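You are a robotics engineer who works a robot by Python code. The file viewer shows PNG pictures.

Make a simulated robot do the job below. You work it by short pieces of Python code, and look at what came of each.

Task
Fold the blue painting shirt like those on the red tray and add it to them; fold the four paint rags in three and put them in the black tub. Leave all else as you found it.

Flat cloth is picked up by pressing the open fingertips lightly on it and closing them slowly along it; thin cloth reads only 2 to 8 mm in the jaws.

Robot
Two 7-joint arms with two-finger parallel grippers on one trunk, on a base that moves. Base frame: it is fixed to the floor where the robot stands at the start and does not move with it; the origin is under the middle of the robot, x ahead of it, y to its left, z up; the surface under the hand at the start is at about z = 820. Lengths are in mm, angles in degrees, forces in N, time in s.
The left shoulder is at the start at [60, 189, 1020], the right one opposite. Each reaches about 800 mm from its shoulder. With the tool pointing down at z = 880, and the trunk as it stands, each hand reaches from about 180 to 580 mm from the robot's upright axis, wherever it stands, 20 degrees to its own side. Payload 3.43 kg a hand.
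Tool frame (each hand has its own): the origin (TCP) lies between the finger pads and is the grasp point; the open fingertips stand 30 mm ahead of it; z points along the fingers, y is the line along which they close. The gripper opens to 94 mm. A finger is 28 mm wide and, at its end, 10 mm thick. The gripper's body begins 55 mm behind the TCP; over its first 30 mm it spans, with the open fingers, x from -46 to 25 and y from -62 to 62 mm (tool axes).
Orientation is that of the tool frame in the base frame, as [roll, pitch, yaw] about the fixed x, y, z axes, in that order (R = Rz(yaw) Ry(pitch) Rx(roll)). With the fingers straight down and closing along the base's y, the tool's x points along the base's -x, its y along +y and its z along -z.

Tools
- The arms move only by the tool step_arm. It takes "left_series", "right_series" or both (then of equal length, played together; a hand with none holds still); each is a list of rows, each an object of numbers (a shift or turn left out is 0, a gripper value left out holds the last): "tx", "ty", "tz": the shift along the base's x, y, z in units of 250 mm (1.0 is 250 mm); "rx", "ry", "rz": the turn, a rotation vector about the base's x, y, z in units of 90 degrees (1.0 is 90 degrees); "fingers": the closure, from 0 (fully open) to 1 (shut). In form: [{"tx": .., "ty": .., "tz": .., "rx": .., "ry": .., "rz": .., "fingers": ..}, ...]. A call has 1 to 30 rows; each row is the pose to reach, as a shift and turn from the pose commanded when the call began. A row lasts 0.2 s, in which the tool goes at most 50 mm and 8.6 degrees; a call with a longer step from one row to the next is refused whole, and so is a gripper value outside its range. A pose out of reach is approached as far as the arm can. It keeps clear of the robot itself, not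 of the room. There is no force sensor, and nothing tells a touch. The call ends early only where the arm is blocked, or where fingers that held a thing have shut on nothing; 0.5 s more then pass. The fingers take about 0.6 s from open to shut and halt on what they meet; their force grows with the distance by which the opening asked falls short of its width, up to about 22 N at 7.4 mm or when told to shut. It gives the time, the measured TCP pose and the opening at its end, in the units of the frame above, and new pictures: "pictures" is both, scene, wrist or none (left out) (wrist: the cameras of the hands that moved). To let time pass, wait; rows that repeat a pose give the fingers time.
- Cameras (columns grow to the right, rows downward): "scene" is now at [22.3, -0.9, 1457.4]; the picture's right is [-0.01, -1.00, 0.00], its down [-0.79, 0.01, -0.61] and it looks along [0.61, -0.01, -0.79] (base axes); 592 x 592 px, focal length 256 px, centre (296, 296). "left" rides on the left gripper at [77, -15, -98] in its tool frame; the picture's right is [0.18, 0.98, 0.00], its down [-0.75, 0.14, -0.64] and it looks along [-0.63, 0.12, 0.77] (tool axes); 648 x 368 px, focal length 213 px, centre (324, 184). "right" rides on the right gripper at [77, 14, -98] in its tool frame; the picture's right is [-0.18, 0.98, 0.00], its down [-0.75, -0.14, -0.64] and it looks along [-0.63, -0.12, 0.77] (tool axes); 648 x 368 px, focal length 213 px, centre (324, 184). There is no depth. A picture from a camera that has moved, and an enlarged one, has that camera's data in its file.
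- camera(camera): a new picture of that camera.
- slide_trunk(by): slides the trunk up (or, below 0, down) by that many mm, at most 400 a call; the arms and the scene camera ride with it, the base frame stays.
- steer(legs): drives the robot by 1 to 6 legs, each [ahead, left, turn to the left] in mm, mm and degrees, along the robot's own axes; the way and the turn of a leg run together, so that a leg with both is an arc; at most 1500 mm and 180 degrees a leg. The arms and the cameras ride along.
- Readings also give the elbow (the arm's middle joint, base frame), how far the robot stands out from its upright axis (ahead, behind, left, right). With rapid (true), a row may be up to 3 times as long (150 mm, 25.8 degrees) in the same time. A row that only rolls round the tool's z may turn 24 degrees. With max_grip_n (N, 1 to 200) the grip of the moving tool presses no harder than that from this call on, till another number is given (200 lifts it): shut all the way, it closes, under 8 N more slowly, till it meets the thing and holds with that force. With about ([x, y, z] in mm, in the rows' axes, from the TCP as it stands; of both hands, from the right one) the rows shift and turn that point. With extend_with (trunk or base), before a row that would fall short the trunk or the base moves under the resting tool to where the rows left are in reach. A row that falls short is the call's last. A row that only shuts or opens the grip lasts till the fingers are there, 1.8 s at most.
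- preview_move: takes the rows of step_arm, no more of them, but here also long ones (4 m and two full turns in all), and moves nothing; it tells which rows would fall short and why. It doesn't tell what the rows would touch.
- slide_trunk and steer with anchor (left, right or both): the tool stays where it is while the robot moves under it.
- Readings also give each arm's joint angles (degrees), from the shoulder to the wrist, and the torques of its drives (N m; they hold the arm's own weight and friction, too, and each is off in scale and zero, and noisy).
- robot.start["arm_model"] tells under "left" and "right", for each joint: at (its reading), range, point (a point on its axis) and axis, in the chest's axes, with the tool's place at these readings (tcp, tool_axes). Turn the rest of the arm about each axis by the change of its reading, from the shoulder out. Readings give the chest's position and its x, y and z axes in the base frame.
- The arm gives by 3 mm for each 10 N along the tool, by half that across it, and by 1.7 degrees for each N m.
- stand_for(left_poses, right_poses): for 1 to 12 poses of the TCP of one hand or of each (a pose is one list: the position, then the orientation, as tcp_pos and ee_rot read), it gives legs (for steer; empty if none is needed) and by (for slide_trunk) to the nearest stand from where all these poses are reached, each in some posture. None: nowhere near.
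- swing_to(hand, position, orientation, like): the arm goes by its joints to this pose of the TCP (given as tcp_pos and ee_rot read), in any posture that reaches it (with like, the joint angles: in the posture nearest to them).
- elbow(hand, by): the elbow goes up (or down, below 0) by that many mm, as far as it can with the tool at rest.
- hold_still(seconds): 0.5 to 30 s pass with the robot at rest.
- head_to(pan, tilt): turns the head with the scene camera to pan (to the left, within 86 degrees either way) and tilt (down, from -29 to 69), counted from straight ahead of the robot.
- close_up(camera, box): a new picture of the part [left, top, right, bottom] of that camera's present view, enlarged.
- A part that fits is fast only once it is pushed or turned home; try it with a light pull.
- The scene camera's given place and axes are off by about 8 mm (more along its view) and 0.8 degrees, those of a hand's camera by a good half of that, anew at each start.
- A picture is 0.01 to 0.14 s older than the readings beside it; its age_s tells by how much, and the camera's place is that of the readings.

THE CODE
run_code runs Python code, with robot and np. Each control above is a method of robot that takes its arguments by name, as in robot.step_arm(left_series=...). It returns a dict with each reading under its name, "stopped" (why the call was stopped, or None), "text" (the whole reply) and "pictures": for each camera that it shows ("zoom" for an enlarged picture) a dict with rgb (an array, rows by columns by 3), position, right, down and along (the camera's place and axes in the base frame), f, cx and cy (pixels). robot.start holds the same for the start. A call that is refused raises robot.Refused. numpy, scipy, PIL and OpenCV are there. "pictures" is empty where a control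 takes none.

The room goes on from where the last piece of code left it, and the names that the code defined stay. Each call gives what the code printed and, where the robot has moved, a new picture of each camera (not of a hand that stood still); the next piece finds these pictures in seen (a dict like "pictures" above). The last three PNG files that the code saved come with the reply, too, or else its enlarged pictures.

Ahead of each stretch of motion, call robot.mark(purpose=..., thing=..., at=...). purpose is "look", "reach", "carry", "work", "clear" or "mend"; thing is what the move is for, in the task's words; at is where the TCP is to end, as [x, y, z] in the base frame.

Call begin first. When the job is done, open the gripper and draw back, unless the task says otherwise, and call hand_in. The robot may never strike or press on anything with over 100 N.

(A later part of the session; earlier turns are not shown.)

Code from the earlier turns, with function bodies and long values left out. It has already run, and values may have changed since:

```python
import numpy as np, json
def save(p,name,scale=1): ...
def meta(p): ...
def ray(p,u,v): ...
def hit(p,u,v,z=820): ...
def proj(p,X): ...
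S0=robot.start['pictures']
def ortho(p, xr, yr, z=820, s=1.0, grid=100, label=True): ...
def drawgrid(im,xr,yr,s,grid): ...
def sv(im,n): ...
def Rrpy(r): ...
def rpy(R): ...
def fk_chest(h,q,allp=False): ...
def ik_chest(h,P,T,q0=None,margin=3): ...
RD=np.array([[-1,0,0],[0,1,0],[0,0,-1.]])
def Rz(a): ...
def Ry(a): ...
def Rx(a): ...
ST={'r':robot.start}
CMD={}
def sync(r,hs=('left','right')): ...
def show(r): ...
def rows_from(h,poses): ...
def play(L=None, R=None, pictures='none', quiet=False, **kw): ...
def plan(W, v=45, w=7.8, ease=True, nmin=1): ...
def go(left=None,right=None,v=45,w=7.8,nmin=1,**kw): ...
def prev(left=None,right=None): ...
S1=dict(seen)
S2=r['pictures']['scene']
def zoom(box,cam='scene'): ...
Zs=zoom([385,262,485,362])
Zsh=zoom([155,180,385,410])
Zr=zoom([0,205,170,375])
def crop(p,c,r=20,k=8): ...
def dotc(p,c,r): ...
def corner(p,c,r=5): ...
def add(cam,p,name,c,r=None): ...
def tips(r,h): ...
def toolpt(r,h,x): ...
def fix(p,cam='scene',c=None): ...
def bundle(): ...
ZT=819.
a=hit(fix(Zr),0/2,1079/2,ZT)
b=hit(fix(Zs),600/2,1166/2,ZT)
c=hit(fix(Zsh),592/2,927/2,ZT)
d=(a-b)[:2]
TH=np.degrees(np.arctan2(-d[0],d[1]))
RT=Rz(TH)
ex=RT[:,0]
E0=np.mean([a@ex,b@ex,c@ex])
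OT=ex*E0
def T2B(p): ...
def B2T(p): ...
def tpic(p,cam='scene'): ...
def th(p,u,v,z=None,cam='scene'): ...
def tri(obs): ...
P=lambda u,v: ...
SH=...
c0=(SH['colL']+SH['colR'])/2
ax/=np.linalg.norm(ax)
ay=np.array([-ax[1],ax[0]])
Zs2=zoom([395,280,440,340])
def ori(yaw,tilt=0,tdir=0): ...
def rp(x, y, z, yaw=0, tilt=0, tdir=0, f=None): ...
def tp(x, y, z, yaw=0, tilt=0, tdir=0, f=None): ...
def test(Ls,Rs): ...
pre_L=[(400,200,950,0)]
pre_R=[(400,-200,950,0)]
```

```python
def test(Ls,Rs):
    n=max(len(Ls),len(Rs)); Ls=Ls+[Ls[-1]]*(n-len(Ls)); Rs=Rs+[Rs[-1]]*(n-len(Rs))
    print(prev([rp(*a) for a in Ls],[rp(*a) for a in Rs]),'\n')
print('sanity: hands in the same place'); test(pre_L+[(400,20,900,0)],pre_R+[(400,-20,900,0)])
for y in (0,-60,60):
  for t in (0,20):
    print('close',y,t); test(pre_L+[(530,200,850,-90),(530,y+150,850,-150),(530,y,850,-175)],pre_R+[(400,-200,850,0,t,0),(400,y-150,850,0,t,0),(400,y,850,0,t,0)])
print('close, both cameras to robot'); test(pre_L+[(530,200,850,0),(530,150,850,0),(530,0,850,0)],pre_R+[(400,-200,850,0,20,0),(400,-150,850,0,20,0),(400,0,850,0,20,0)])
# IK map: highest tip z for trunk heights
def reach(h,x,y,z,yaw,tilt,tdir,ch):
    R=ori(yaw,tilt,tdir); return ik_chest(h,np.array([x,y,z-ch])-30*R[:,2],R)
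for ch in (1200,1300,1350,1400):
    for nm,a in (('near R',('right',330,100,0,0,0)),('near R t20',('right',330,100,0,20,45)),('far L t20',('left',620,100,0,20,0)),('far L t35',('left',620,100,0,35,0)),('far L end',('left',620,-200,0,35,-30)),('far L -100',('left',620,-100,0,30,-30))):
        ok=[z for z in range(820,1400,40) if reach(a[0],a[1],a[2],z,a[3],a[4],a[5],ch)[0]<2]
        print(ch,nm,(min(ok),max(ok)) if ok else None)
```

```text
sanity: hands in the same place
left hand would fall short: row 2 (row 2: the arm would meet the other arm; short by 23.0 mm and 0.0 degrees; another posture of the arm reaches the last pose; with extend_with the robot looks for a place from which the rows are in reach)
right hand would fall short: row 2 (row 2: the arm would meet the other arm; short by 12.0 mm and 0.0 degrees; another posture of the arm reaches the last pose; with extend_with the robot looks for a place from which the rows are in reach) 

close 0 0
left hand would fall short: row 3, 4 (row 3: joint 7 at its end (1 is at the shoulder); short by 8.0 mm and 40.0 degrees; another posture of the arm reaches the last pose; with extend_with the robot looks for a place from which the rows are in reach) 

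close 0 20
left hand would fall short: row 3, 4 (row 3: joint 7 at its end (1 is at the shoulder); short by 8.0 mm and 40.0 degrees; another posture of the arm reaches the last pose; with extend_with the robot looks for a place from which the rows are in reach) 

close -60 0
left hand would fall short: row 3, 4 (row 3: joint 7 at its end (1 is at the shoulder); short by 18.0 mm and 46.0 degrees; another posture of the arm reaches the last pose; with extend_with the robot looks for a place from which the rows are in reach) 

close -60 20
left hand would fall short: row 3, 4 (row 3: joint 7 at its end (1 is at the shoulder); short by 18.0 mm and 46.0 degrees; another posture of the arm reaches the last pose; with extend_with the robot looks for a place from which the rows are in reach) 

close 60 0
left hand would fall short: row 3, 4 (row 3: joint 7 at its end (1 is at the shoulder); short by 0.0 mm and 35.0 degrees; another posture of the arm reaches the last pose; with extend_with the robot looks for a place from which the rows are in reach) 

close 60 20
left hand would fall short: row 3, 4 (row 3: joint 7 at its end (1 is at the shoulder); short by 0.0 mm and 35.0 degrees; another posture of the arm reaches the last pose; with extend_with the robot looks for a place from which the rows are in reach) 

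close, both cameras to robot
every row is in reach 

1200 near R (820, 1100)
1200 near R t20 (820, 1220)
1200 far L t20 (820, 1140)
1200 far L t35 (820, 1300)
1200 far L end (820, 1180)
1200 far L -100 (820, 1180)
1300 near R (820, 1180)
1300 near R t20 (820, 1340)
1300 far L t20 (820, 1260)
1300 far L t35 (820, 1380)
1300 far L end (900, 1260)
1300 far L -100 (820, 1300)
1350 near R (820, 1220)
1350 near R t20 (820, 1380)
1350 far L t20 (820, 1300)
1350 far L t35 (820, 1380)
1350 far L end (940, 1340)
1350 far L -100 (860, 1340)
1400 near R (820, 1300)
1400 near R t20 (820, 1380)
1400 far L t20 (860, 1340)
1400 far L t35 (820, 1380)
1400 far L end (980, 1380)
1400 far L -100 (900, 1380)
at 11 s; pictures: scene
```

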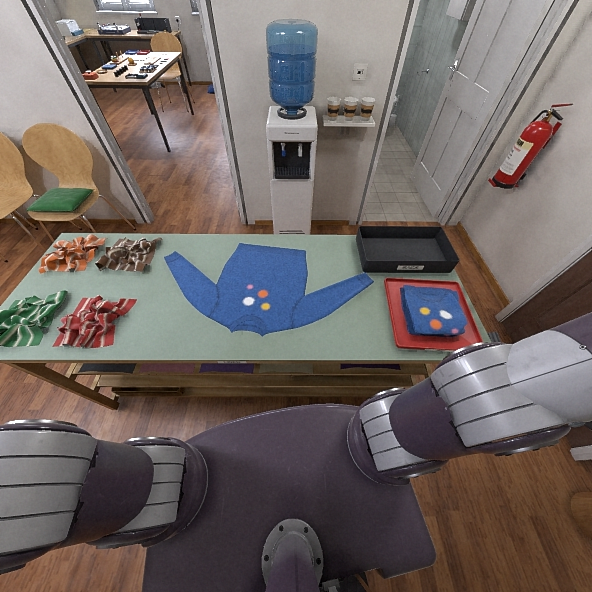

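```python
def robT():
    bx,by,hd=ST['r']['robot x, y, heading']; p=B2T([bx,by,0]); return np.array([p[0],p[1],hd-TH])
def drive(x,y,hd=0,**kw):
    c=robT(); d=Rz(-c[2])@np.array([x-c[0],y-c[1],0]); a=hd-c[2]
    if abs(a)>0.2:  # way and turn run together: an arc
        t=np.radians(a); M=np.array([[np.sin(t),-(1-np.cos(t))],[1-np.cos(t),np.sin(t)]])/t; d[:2]=np.linalg.solve(M,d[:2])
    r0=ST['r']
    r=robot.steer(legs=[[float(d[0]),float(d[1]),float(a)]],**kw); ST['r']=r; sync(r); show(r); print('table pose',robT().round(1)); return r
print(robT())
robot.mark(purpose='reach',thing='blue painting shirt',at=T2B([134,138,900]).tolist())
r=drive(-255,100)
r=robot.slide_trunk(by=1280-r['chest position'][2]); sync(r); show(r)
r=robot.head_to(pan=0,tilt=60); ST['r']=r; S3=r['pictures']['scene']
def view(xr,yr,z=0,s=None,name='a.png',grid=50,raw=None):
    p=tpic(robot.camera(camera='scene')['pictures']['scene'])
    uv=proj(p,np.array([[x,y,ZT+zz] for x in xr for y in yr for zz in (0,z+30)],float))
    lo=uv.min(0);hi=uv.max(0);c=(lo+hi)/2;w=min(max((hi-lo).max()/2+3,30),296)
    c=np.clip(c,w,592-w)
    Z=zoom([c[0]-w,c[1]-w,c[0]+w,c[1]+w])
    s=s or min(1250/(yr[1]-yr[0]),1000/(xr[1]-xr[0]))
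    if name: sv(ortho(tpic(Z),xr,yr,z=ZT+z,s=s,grid=grid),name)
    if raw: save(Z,raw,1.8)
    return Z
Z3=view((-30,620),(-350,560),z=2)
```

```text
[-341.3900345    -3.93489141    9.60808472]
t 12.5 stop None | base [108.5, 84.0, -9.5] chest z 1152.6
  left [282.4, 606.4, 1040.8] [-179.9, 0.2, -124.4] open 94.1 q [85.4, 10.0, 23.2, 104.4, 0.2, 42.1, -20.4]
  right [80.4, -474.5, 1040.6] [180.0, 0.3, 130.7] open 94.1 q [88.7, 16.7, 15.9, 104.4, 0.3, 42.8, -49.2]
table pose [-2.511e+02  1.011e+02  2.000e-01]
t 14.7 stop None | base [108.4, 83.9, -9.5] chest z 1279.6
  left [281.3, 605.1, 1168.4] [-179.9, 0.3, -124.4] open 94.1 q [85.4, 9.9, 23.3, 104.5, 0.2, 42.1, -20.4]
  right [79.4, -474.6, 1167.2] [180.0, 0.3, 130.7] open 94.1 q [88.7, 16.8, 15.6, 104.7, 0.3, 42.7, -49.2]
at 16 s; pictures: scene, right, left, a.png
```

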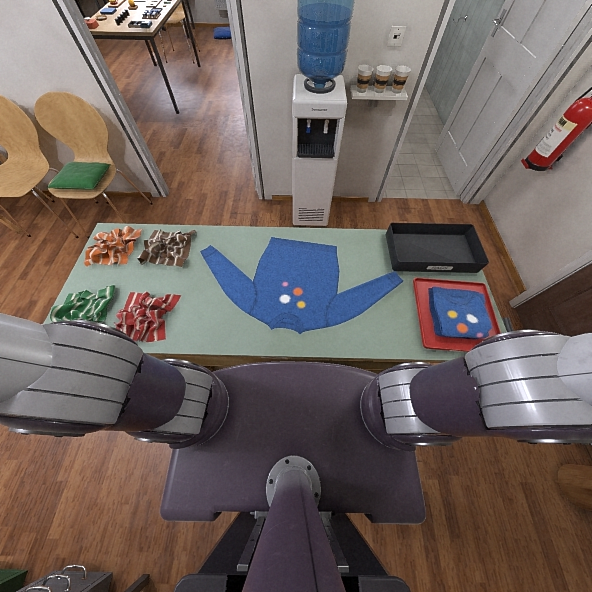

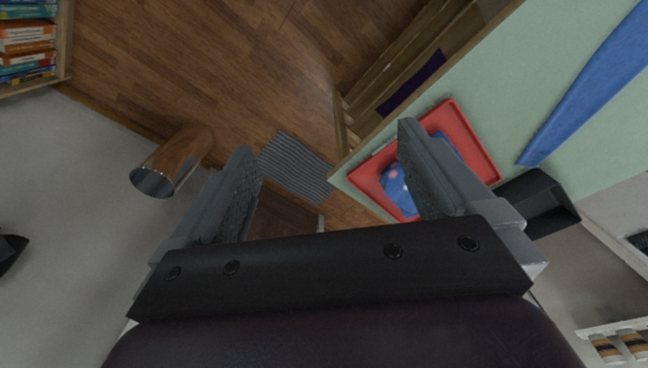

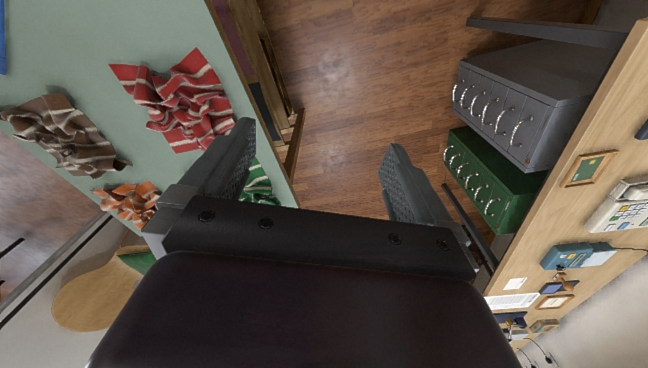

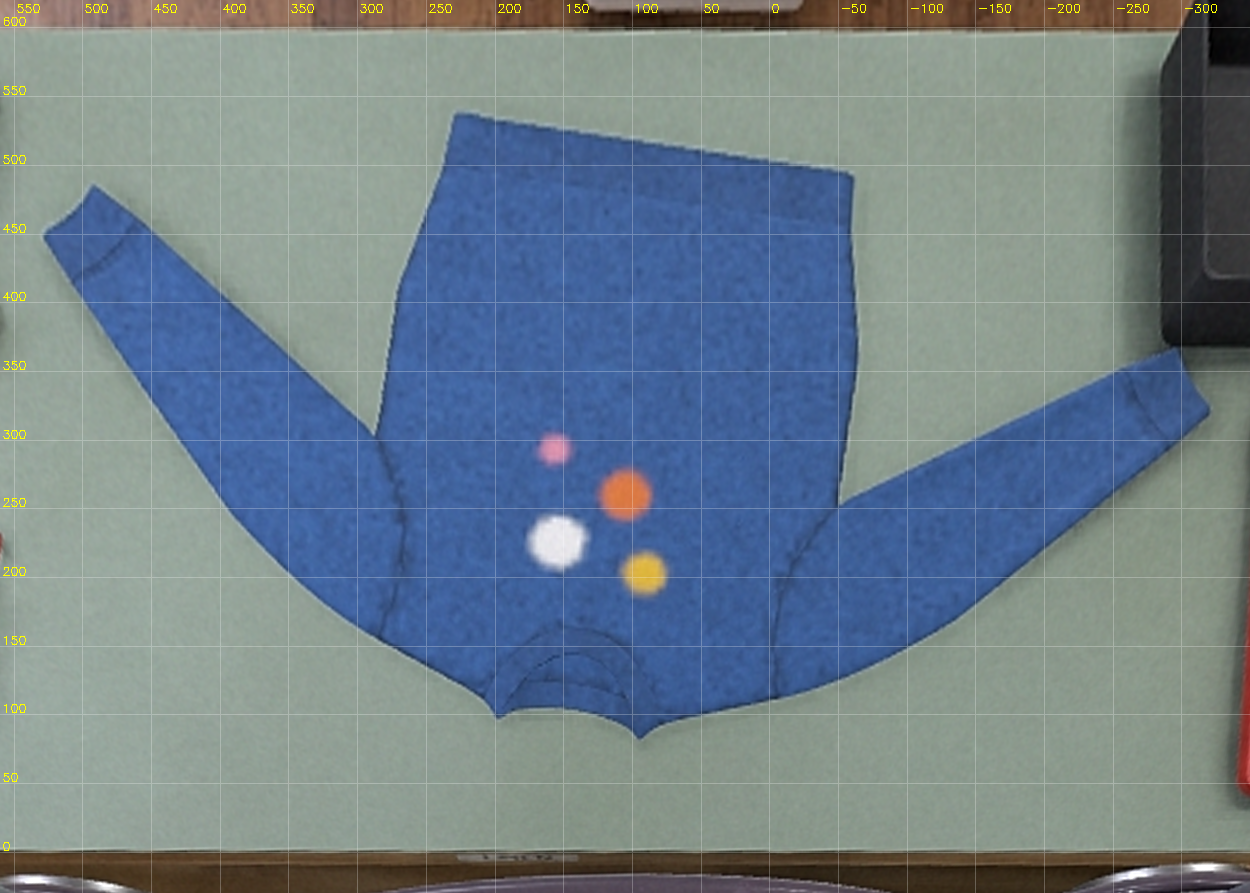

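```python
def fo(o): return 1-o/94.
def pair(c,ang,half,z,tl=0,tr=0,f=None,yl=90,yr=90,td=0):
    # ang: turn of the pair from side-by-side
    u=Rz(ang)[:2,1]*half
    return tp(c[0]+u[0],c[1]+u[1],z,ang+yl,tl,td,f),tp(c[0]-u[0],c[1]-u[1],z,ang+yr,tr,td,f)
C0=np.array([145.,138.])
path=[pair(C0,-8.6,147,25),pair((200,150),-8.6,147,200),pair((230,200),-30,147,380,15,8),pair((215,280),-65,147,430,25,12),pair((215,330),-90,147,430,30,12),pair((215,300),-90,147,350,28,8),pair((215,150),-90,147,200,25,0),pair((215,-20),-90,147,40,25,0,td=-20),pair((215,-60),-90,147,10,28,0,td=-25)]
print(prev([tp(60,380,200,30)]+[p[0] for p in path],[tp(30,-200,200,20)]+[p[1] for p in path]))
```

```text
left hand would fall short: row 7, 10 (row 7: the arm would meet the other arm; short by 76.0 mm and 2.0 degrees; the last pose is in reach with the trunk moved by -50.0 mm; with extend_with the robot looks for a place from which the rows are in reach)
right hand would fall short: row 6, 7 (row 6: joint 3, 6 at its end (1 is at the shoulder); short by 105.0 mm and 23.0 degrees; another posture of the arm reaches the last pose; with extend_with the robot looks for a place from which the rows are in reach)
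at 16 s; pictures: scene
```

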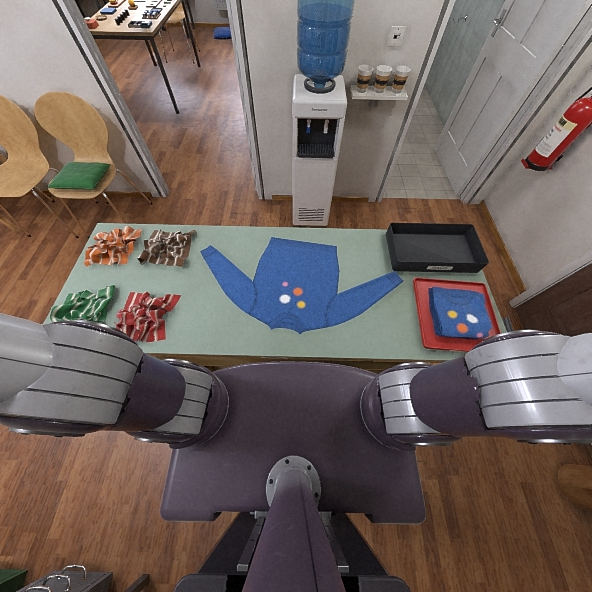

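```python
def pair(c,ang,half,z,tl=(0,0),tr=(0,0),f=None,yl=90,yr=90):
    u=Rz(ang)[:2,1]*half
    return tp(c[0]+u[0],c[1]+u[1],z,ang+yl,tl[0],tl[1],f),tp(c[0]-u[0],c[1]-u[1],z,ang+yr,tr[0],tr[1],f)
for ymax in (330,290,250,210):
  for t in (35,50):
    path=[pair(C0,-8.6,147,25),pair((200,150),-8.6,147,200,(10,0),(10,0)),pair((230,170),-30,147,380,(20,10),(25,40)),pair((215,ymax-50),-65,147,425,(25,0),(t,65)),pair((215,ymax),-90,147,425,(28,0),(t,75)),pair((215,ymax-30),-90,147,350,(25,0),(t,80)),pair((215,ymax-180),-90,147,200,(22,0),(25,80)),pair((215,-20),-90,147,60,(25,-20),(0,0))]
    print(ymax,t,prev([tp(60,380,200,30)]+[p[0] for p in path],[tp(30,-200,200,20)]+[p[1] for p in path]))
```

```text
330 35 every row is in reach
330 50 every row is in reach
290 35 every row is in reach
290 50 every row is in reach
250 35 every row is in reach
250 50 every row is in reach
210 35 every row is in reach
210 50 every row is in reach
at 16 s; pictures: scene
```

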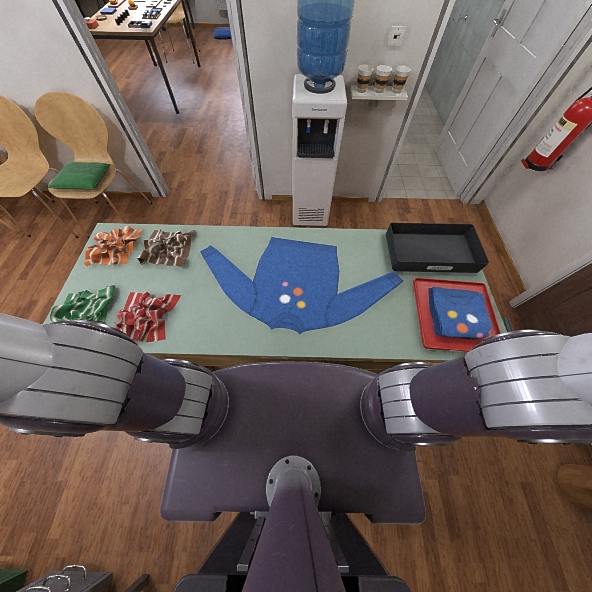

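```python
GL=np.array([168.,284.]); GR=np.array([123.,-7.])
robot.mark(purpose='reach',thing='blue painting shirt',at=T2B([*GL,ZT+30]).tolist())
r=go(left=[tp(60,450,220,72),tp(*GL,60,82,f=fo(62)),tp(*GL,10,82)],right=[tp(30,-230,220,30),tp(*GR,60,82,f=fo(62)),tp(*GR,10,82)],w=8.2,pictures='wrist')
def tipT(h,r=None):
    r=r or ST['r']; return B2T(toolpt(r,h,(0,0,30)))-[0,0,ZT]
def st():
    r=ST['r']
    for h in('left','right'): print(h,'tip',tipT(h).round(1),'cmd',(B2T(CMD[h][0]+CMD[h][1][:,2]*30)-[0,0,ZT]).round(1),'open',r[h+'_opening'],'tq',r[h+'_joint torques'])
st()
```

```text
t 20.7 stop None | base [108.4, 83.9, -9.5] chest z 1279.6
  left [553.4, 194.2, 860.1] [-179.9, 0.1, -107.9] open 63.7 q [-1.7, 55.1, 37.7, 78.6, -0.8, 8.4, 84.1]
  right [459.5, -86.0, 859.8] [179.9, 0.0, -107.7] open 63.7 q [-13.5, 54.0, 37.0, 88.0, -0.7, 0.9, -67.6]
left tip [168.9 284.8  11.1] cmd [168. 284.  10.] open 63.7 tq [0.42, -13.81, -7.08, -1.66, 0.0, -0.05, -0.07]
right tip [123.5  -7.3  10.8] cmd [123.  -7.  10.] open 63.7 tq [0.15, -13.64, -5.5, -1.07, 0.1, 0.11, -0.05]
at 21 s; pictures: scene, right, left
```

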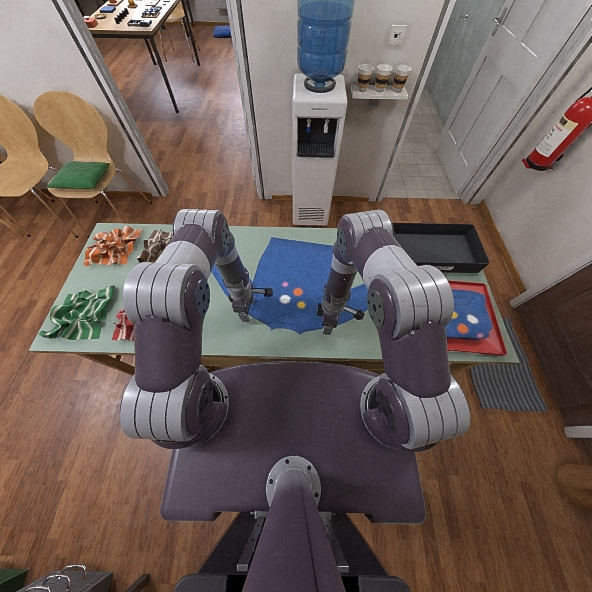

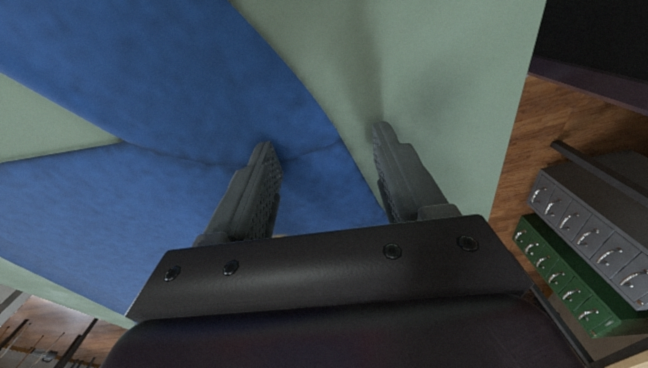

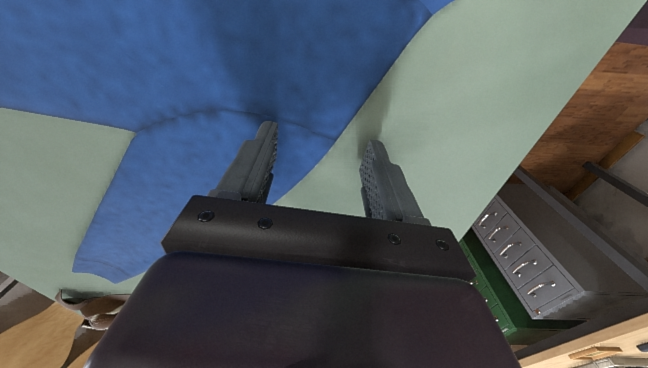

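```python
def fz(h,r):
    # vertical force estimate from the torques of the pitch joints (relative)
    return np.array(r[h+'_joint torques'])[[1,2,3]]
for z in (3,-1):
    r=go(left=[tp(*GL,z,82)],right=[tp(*GR,z,82)],v=5,quiet=True); st()
```

```text
left tip [168.9 284.8   4.7] cmd [168. 284.   3.] open 63.7 tq [0.54, -13.66, -6.06, -1.03, 0.1, -0.13, -0.07]
right tip [123.6  -7.5   4.9] cmd [123.  -7.   3.] open 63.7 tq [0.64, -12.31, -5.03, -0.21, 0.09, 0.14, -0.06]
left tip [168.9 285.    3.9] cmd [168. 284.  -1.] open 63.4 tq [0.53, -10.11, -4.8, -1.09, 0.05, -0.02, -0.08]
right tip [123.8  -7.2   4. ] cmd [123.  -7.  -1.] open 63.4 tq [0.03, -9.49, -3.82, -0.85, -0.05, 0.2, -0.04]
at 22 s; pictures: scene, right, left
```

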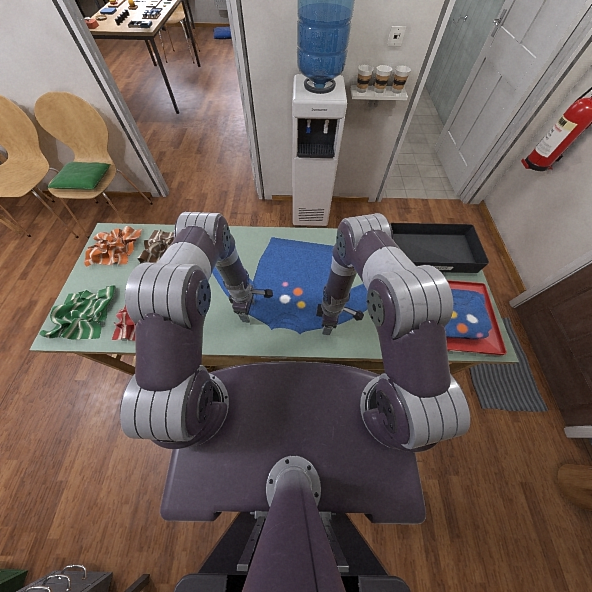

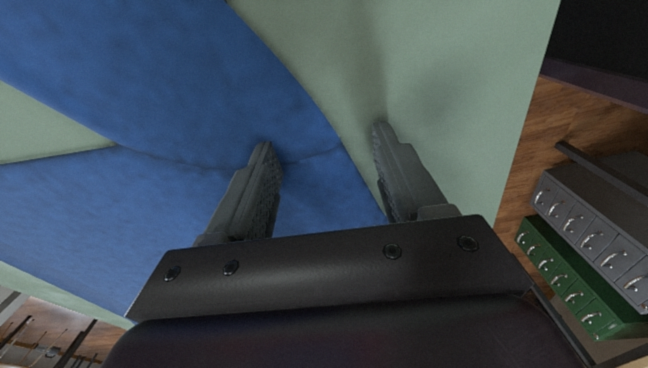

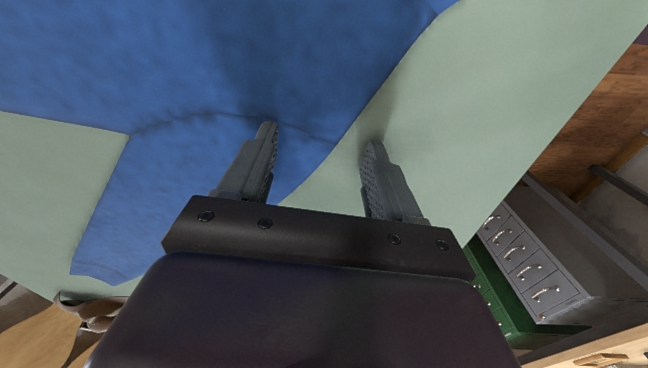

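```python
def grip(f,n,hs=('left','right'),dz=0,shift=None,**kw):
    D={}
    for h in hs:
        P,R,f0=CMD[h]; s=np.zeros(3) if shift is None else RT@np.array(shift[h],float)
        D[h]=[(P+np.array([0,0,dz])+s*(i+1)/n,R,f0+(f-f0)*(i+1)/n) for i in range(n)]
    return play(D.get('left'),D.get('right'),**kw)
robot.mark(purpose='work',thing='blue painting shirt',at=T2B([*GL,ZT+32]).tolist())
r=grip(1.0,8,dz=2); st()
```

```text
t 29.9 stop None | base [108.4, 83.9, -9.5] chest z 1279.8
  left [555.4, 193.9, 853.7] [-179.7, -0.3, -107.9] open 7.3 q [-1.4, 56.6, 37.4, 77.2, 2.0, 8.5, 81.0]
  right [461.8, -86.2, 853.5] [-179.4, 0.3, -107.5] open 7.3 q [-13.4, 55.5, 36.5, 87.5, -1.4, -0.3, -67.3]
left tip [171.  284.6   4.7] cmd [168. 284.   1.] open 7.3 tq [0.63, -10.5, -3.85, 0.27, 0.02, 0.53, -0.06]
right tip [126.2  -7.    4.5] cmd [123.  -7.   1.] open 7.3 tq [0.22, -8.92, -2.36, 1.19, 0.09, 0.98, -0.05]
at 30 s; pictures: scene, right, left
```

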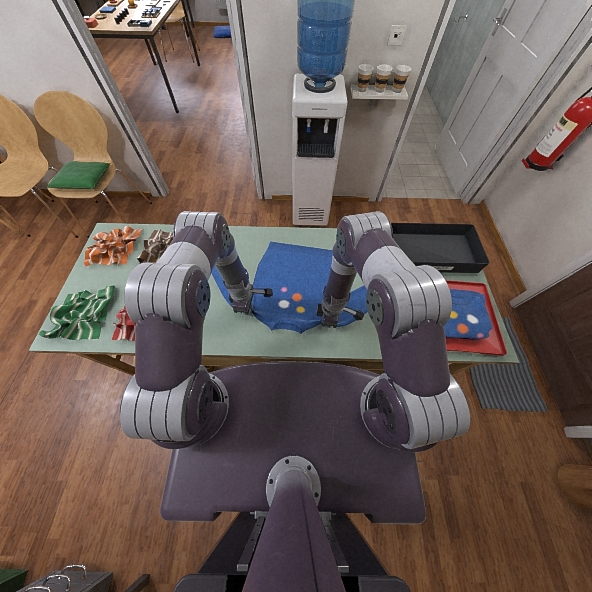

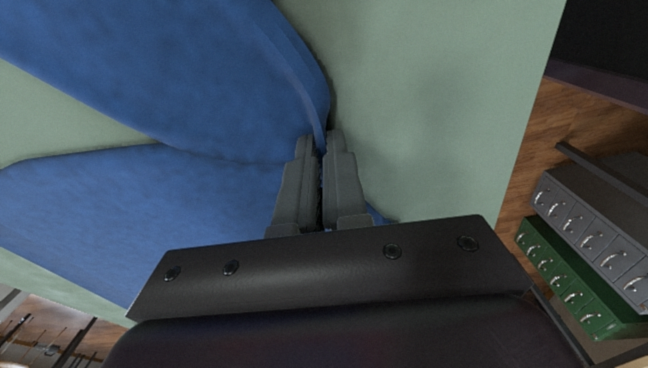

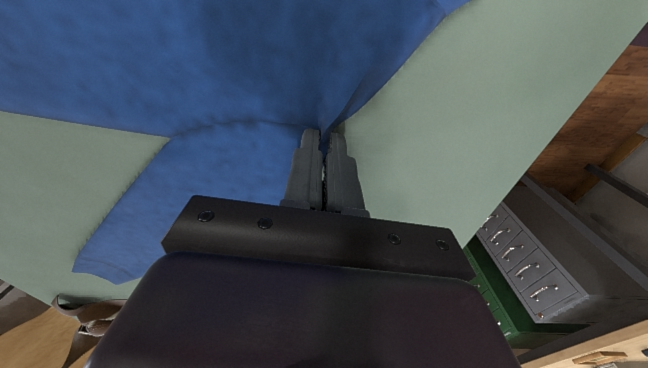

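```python
path=[pair((150,140),-8.6,148,40),pair((200,150),-8.6,149,200,(8,0),(8,0)),pair((235,165),-20,149,370,(20,10),(20,30)),pair((225,200),-40,149,435,(24,5),(30,50))]
robot.mark(purpose='work',thing='blue painting shirt',at=path[-1][0][0].tolist())
r=go(left=[p[0] for p in path],right=[p[1] for p in path],v=32,w=6); st()
Z=zoom([170,150,420,400]); save(Z,'a.png',1.8)
```

```text
t 34.1 stop None | base [108.4, 83.9, -9.5] chest z 1283.4
  left [697.3, 199.1, 1282.1] [-162.6, 16.7, -136.9] open 3.3 q [1.5, 14.6, 20.5, 78.6, -2.3, 42.4, 49.9]
  right [470.6, -5.3, 1281.0] [179.8, 29.6, -139.8] open 4.0 q [-17.6, -11.1, 18.1, 119.5, 30.6, 31.5, -55.5]
left tip [322.  315.  435.7] cmd [320.8 314.1 435. ] open 3.3 tq [0.81, -12.93, -9.97, -5.56, -0.22, -0.84, -0.07]
right tip [130.3  85.5 435.9] cmd [129.2  85.9 435. ] open 4.0 tq [0.23, -6.33, -6.45, -4.54, 0.2, -0.26, 0.05]
at 35 s; pictures: scene, right, left, a.png
```

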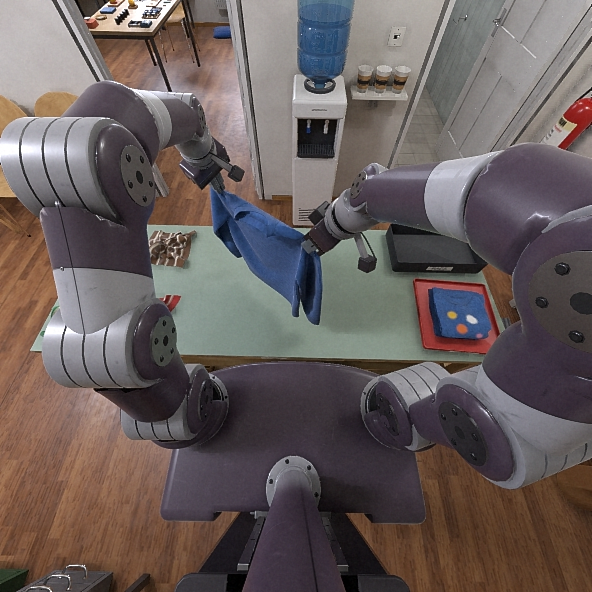

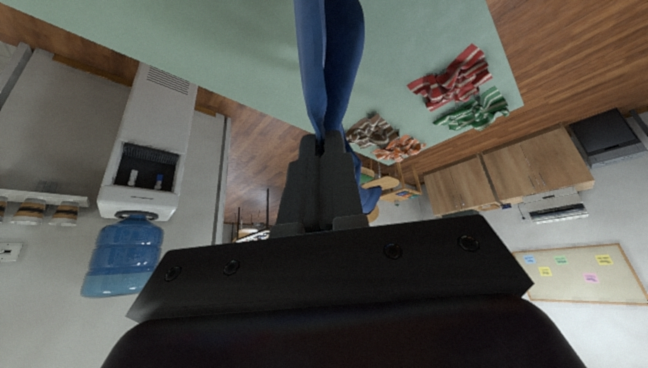

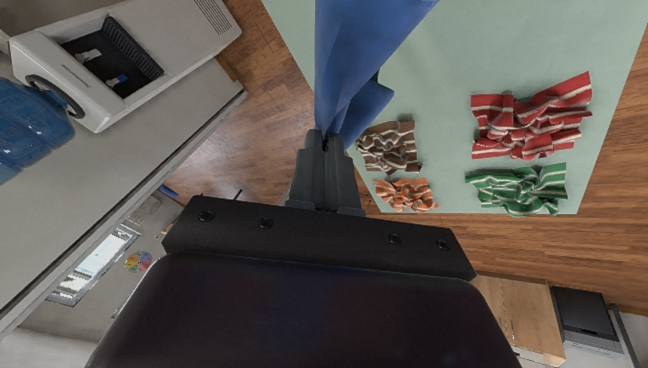

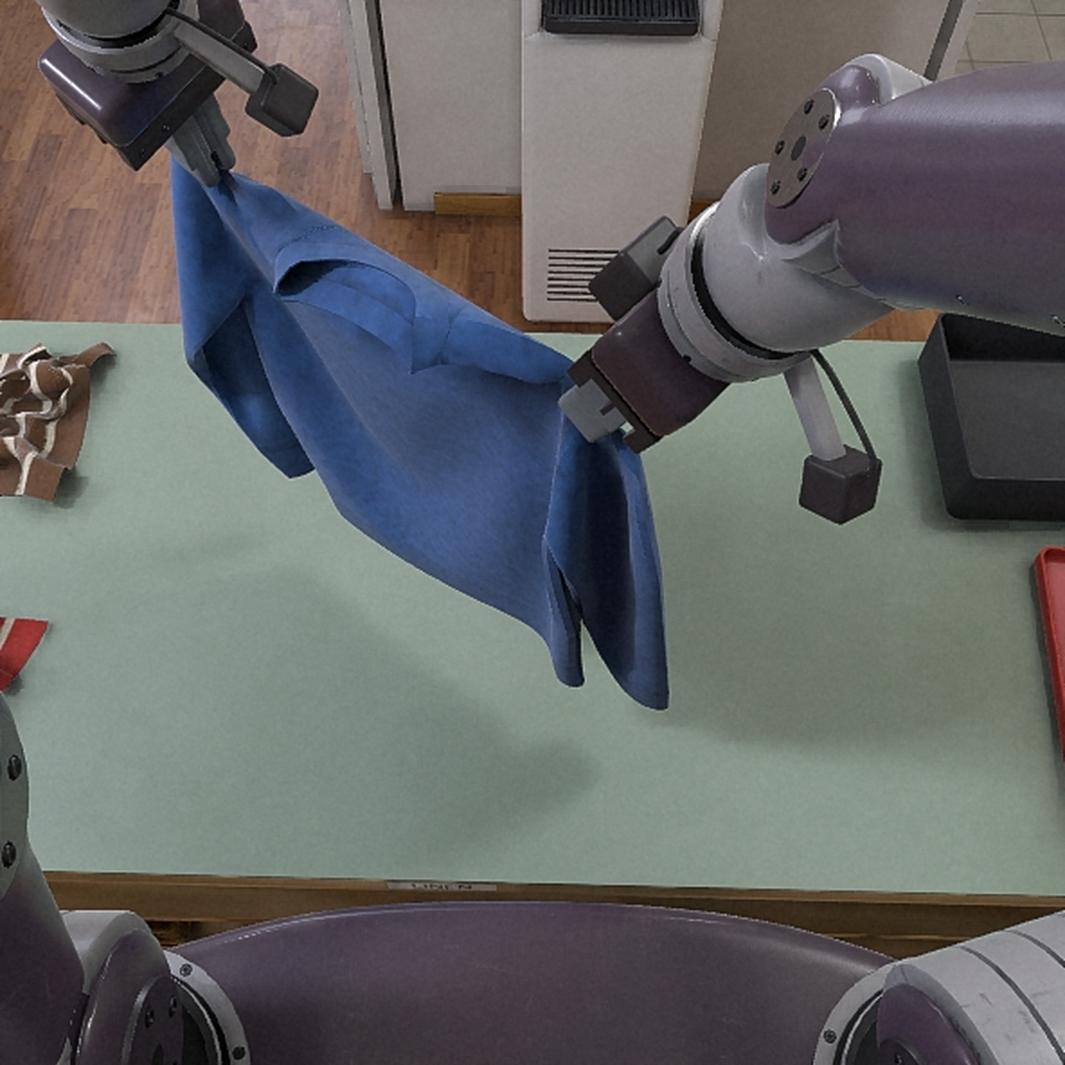

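```python
XC=232
path=[pair((XC,280),-65,149,432,(26,0),(38,65)),pair((XC,340),-90,149,420,(28,0),(40,75))]
path2=[pair((XC,305),-90,149,365,(26,0),(38,80)),pair((XC,225),-90,149,290,(24,0),(32,80)),pair((XC,125),-90,149,200,(22,-5),(25,80)),pair((XC,40),-90,149,125,(26,-15),(15,80))]
print(prev([p[0] for p in path+path2],[p[1] for p in path+path2]))
r=go(left=[p[0] for p in path],right=[p[1] for p in path],v=32,w=6); st()
Z=zoom([110,130,380,400]); save(Z,'a.png',1.8)
```

```text
every row is in reach
t 42.3 stop None | base [108.4, 83.9, -9.5] chest z 1287.0
  left [758.3, 216.0, 1266.4] [180.0, 27.8, 170.5] open 3.3 q [5.4, 24.4, 21.6, 65.7, 3.8, 40.6, -7.7]
  right [471.0, 245.7, 1262.0] [140.9, 9.5, 166.9] open 4.0 q [-49.2, 13.8, 11.6, 105.3, 54.3, 20.2, 2.2]
left tip [381.1 340.8 420.9] cmd [381. 340. 420.] open 3.3 tq [0.35, -14.23, -11.01, -6.13, 0.09, -0.71, -0.09]
right tip [ 83.9 340.3 420. ] cmd [ 83. 340. 420.] open 4.0 tq [0.28, -11.14, -8.25, -4.98, 0.33, 0.0, 0.04]
at 43 s; pictures: scene, right, left, a.png
```

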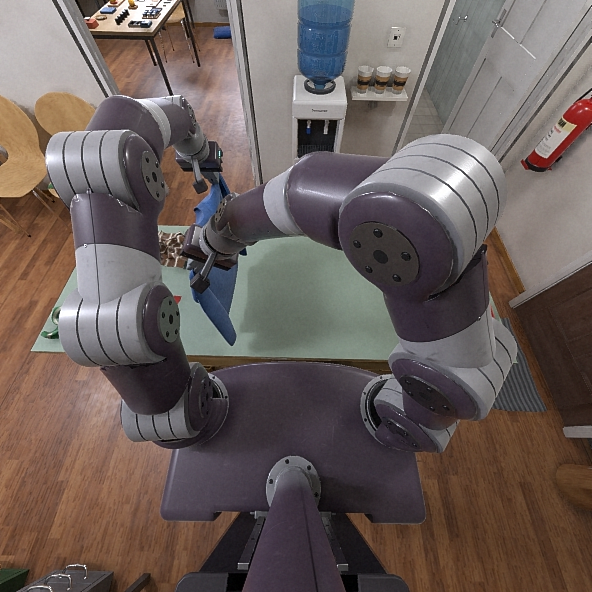

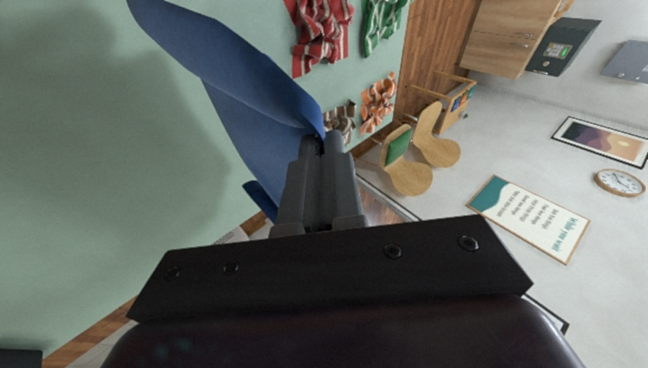

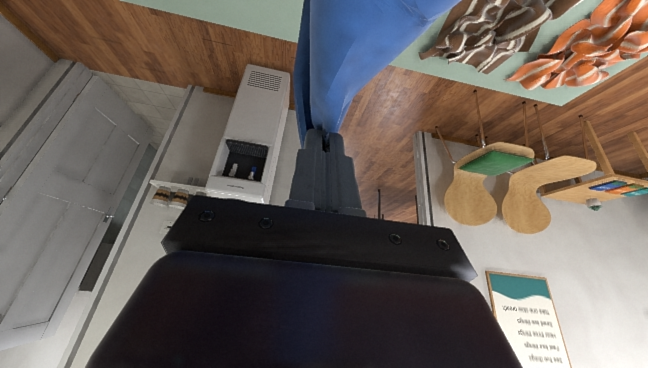

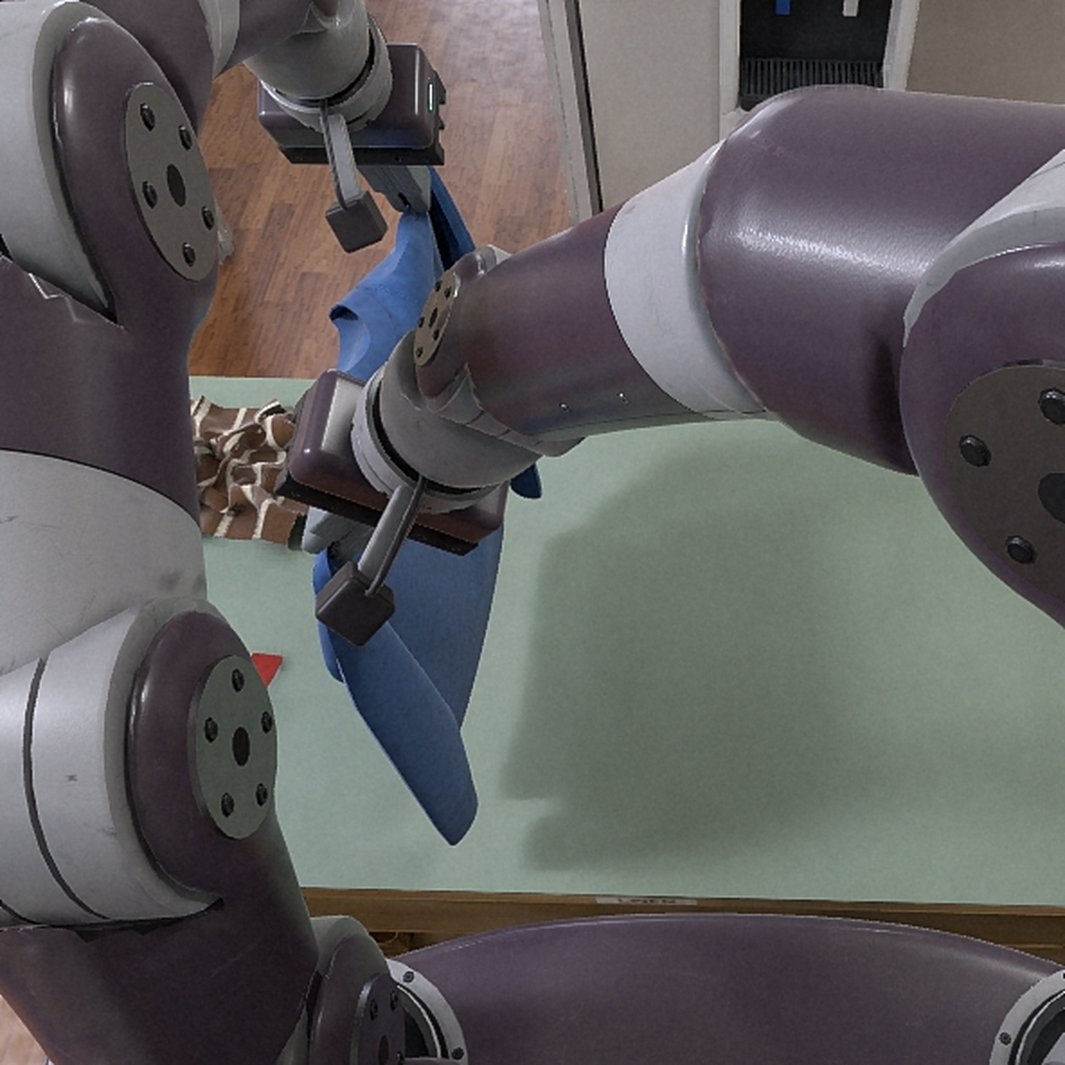

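```python
path2=[pair((XC,322),-90,149,365,(26,0),(38,80)),pair((XC,240),-90,149,285,(24,0),(32,80)),pair((XC,130),-90,149,190,(22,-5),(25,80)),pair((XC,40),-90,149,125,(27,-15),(15,80))]
r=go(left=[p[0] for p in path2],right=[p[1] for p in path2],v=36,w=6); st()
Z=zoom([170,190,400,420]); save(Z,'a.png',1.8)
```

```text
t 50.5 stop None | base [108.4, 83.9, -9.5] chest z 1286.9
  left [709.7, -76.3, 971.1] [-172.5, 26.0, 172.0] open 3.3 q [-25.6, 65.6, 25.0, 42.9, -13.7, 20.3, 37.2]
  right [426.1, -40.8, 973.8] [165.0, 2.3, 170.0] open 4.0 q [-13.2, 13.8, 66.2, 91.5, 79.6, 14.2, -65.3]
left tip [381.7  40.9 125.4] cmd [381.  40. 125.] open 3.3 tq [0.49, -18.96, -10.62, -4.94, -0.06, -0.69, -0.09]
right tip [ 84.2  39.4 125.8] cmd [ 83.  40. 125.] open 4.0 tq [0.14, -9.61, -6.45, -1.33, 0.08, 0.28, -0.04]
at 51 s; pictures: scene, right, left, a.png
```

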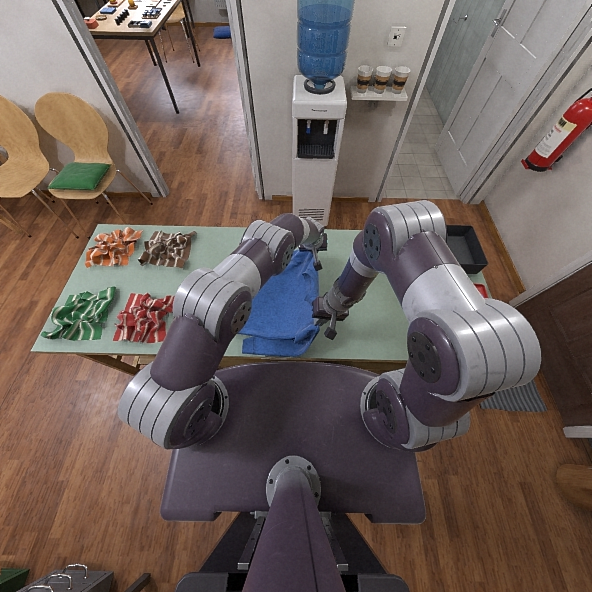

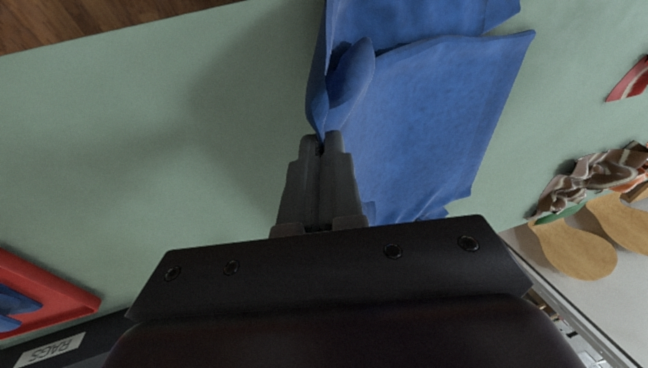

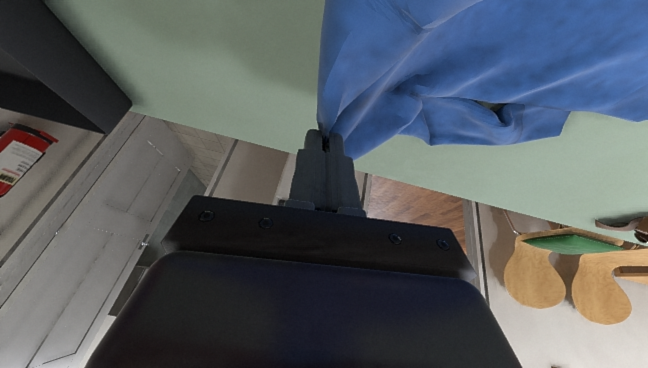

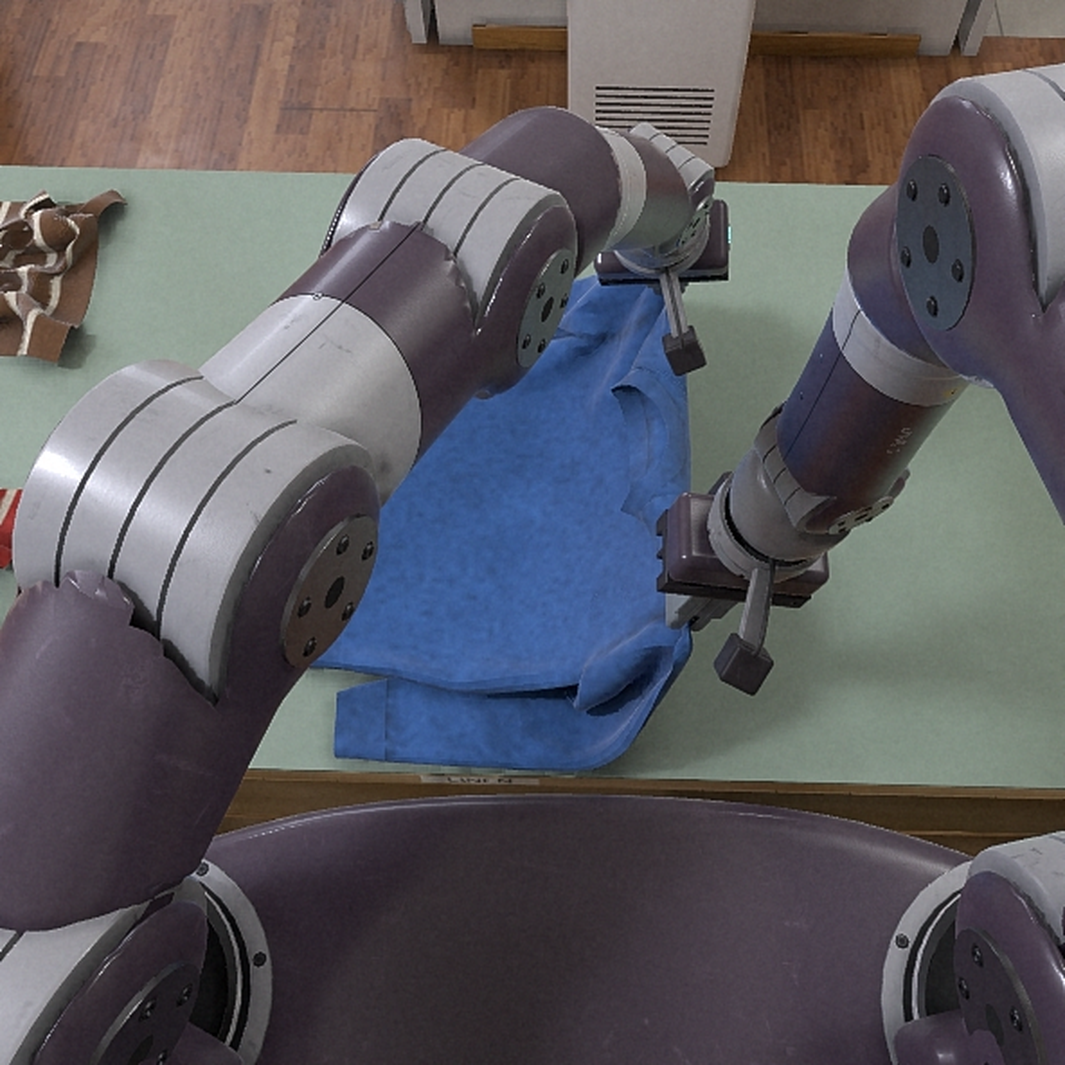

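```python
r=robot.slide_trunk(by=-130,anchor='both'); show(r); st()
path3=[pair((XC,-30),-90,149,65,(25,-15),(15,85)),pair((XC,-85),-90,149,14,(25,-20),(10,85))]
print(prev([p[0] for p in path3],[p[1] for p in path3]))
sync(r)
r=go(left=[p[0] for p in path3],right=[p[1] for p in path3],v=32,w=6); st()
Z=zoom([190,190,420,420]); save(Z,'a.png',1.8)
```

```text
t 52.8 stop None | base [108.4, 83.9, -9.5] chest z 1281.3
  left [709.8, -75.9, 972.1] [-172.5, 26.0, 172.0] open 3.3 q [-25.5, 63.9, 27.1, 41.6, -13.2, 21.2, 36.6]
  right [425.8, -41.1, 975.1] [165.0, 2.3, 170.0] open 4.0 q [-13.1, 12.4, 65.7, 92.6, 76.5, 14.4, -62.1]
left tip [381.7  41.4 126.4] cmd [381.  40. 125.] open 3.3 tq [0.4, -18.61, -10.67, -5.12, -0.07, -0.7, -0.11]
right tip [ 83.9  39.  127.1] cmd [ 83.  40. 125.] open 4.0 tq [0.46, -8.85, -6.74, -1.15, 0.04, 0.36, 0.01]
left hand would fall short: row 2 (row 2: the arm is stretched; short by 72.0 mm and 2.0 degrees; the last pose is in reach with the trunk moved by -200.0 mm; with extend_with the robot looks for a place from which the rows are in reach)
t 54.3 stop None | base [108.4, 84.0, -9.5] chest z 1281.3
  left [696.5, -148.9, 909.1] [-173.0, 24.0, 171.8] open 3.3 q [-32.2, 105.5, -7.3, 17.5, -10.8, 40.7, 38.8]
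  right [413.4, -112.8, 908.9] [165.6, 1.5, 170.3] open 4.0 q [1.7, 20.8, 76.8, 76.7, 73.2, 15.0, -74.3]
left tip [379.9 -32.7  62.9] cmd [381. -85.  14.] open 3.3 tq [0.43, -20.01, -10.83, -5.33, -0.14, -0.74, -0.08]
right tip [ 83.4 -34.   60.9] cmd [ 83. -85.  14.] open 4.0 tq [0.27, -10.12, -6.13, -0.96, 0.06, 0.3, -0.01]
at 55 s; pictures: scene, right, left, a.png
```

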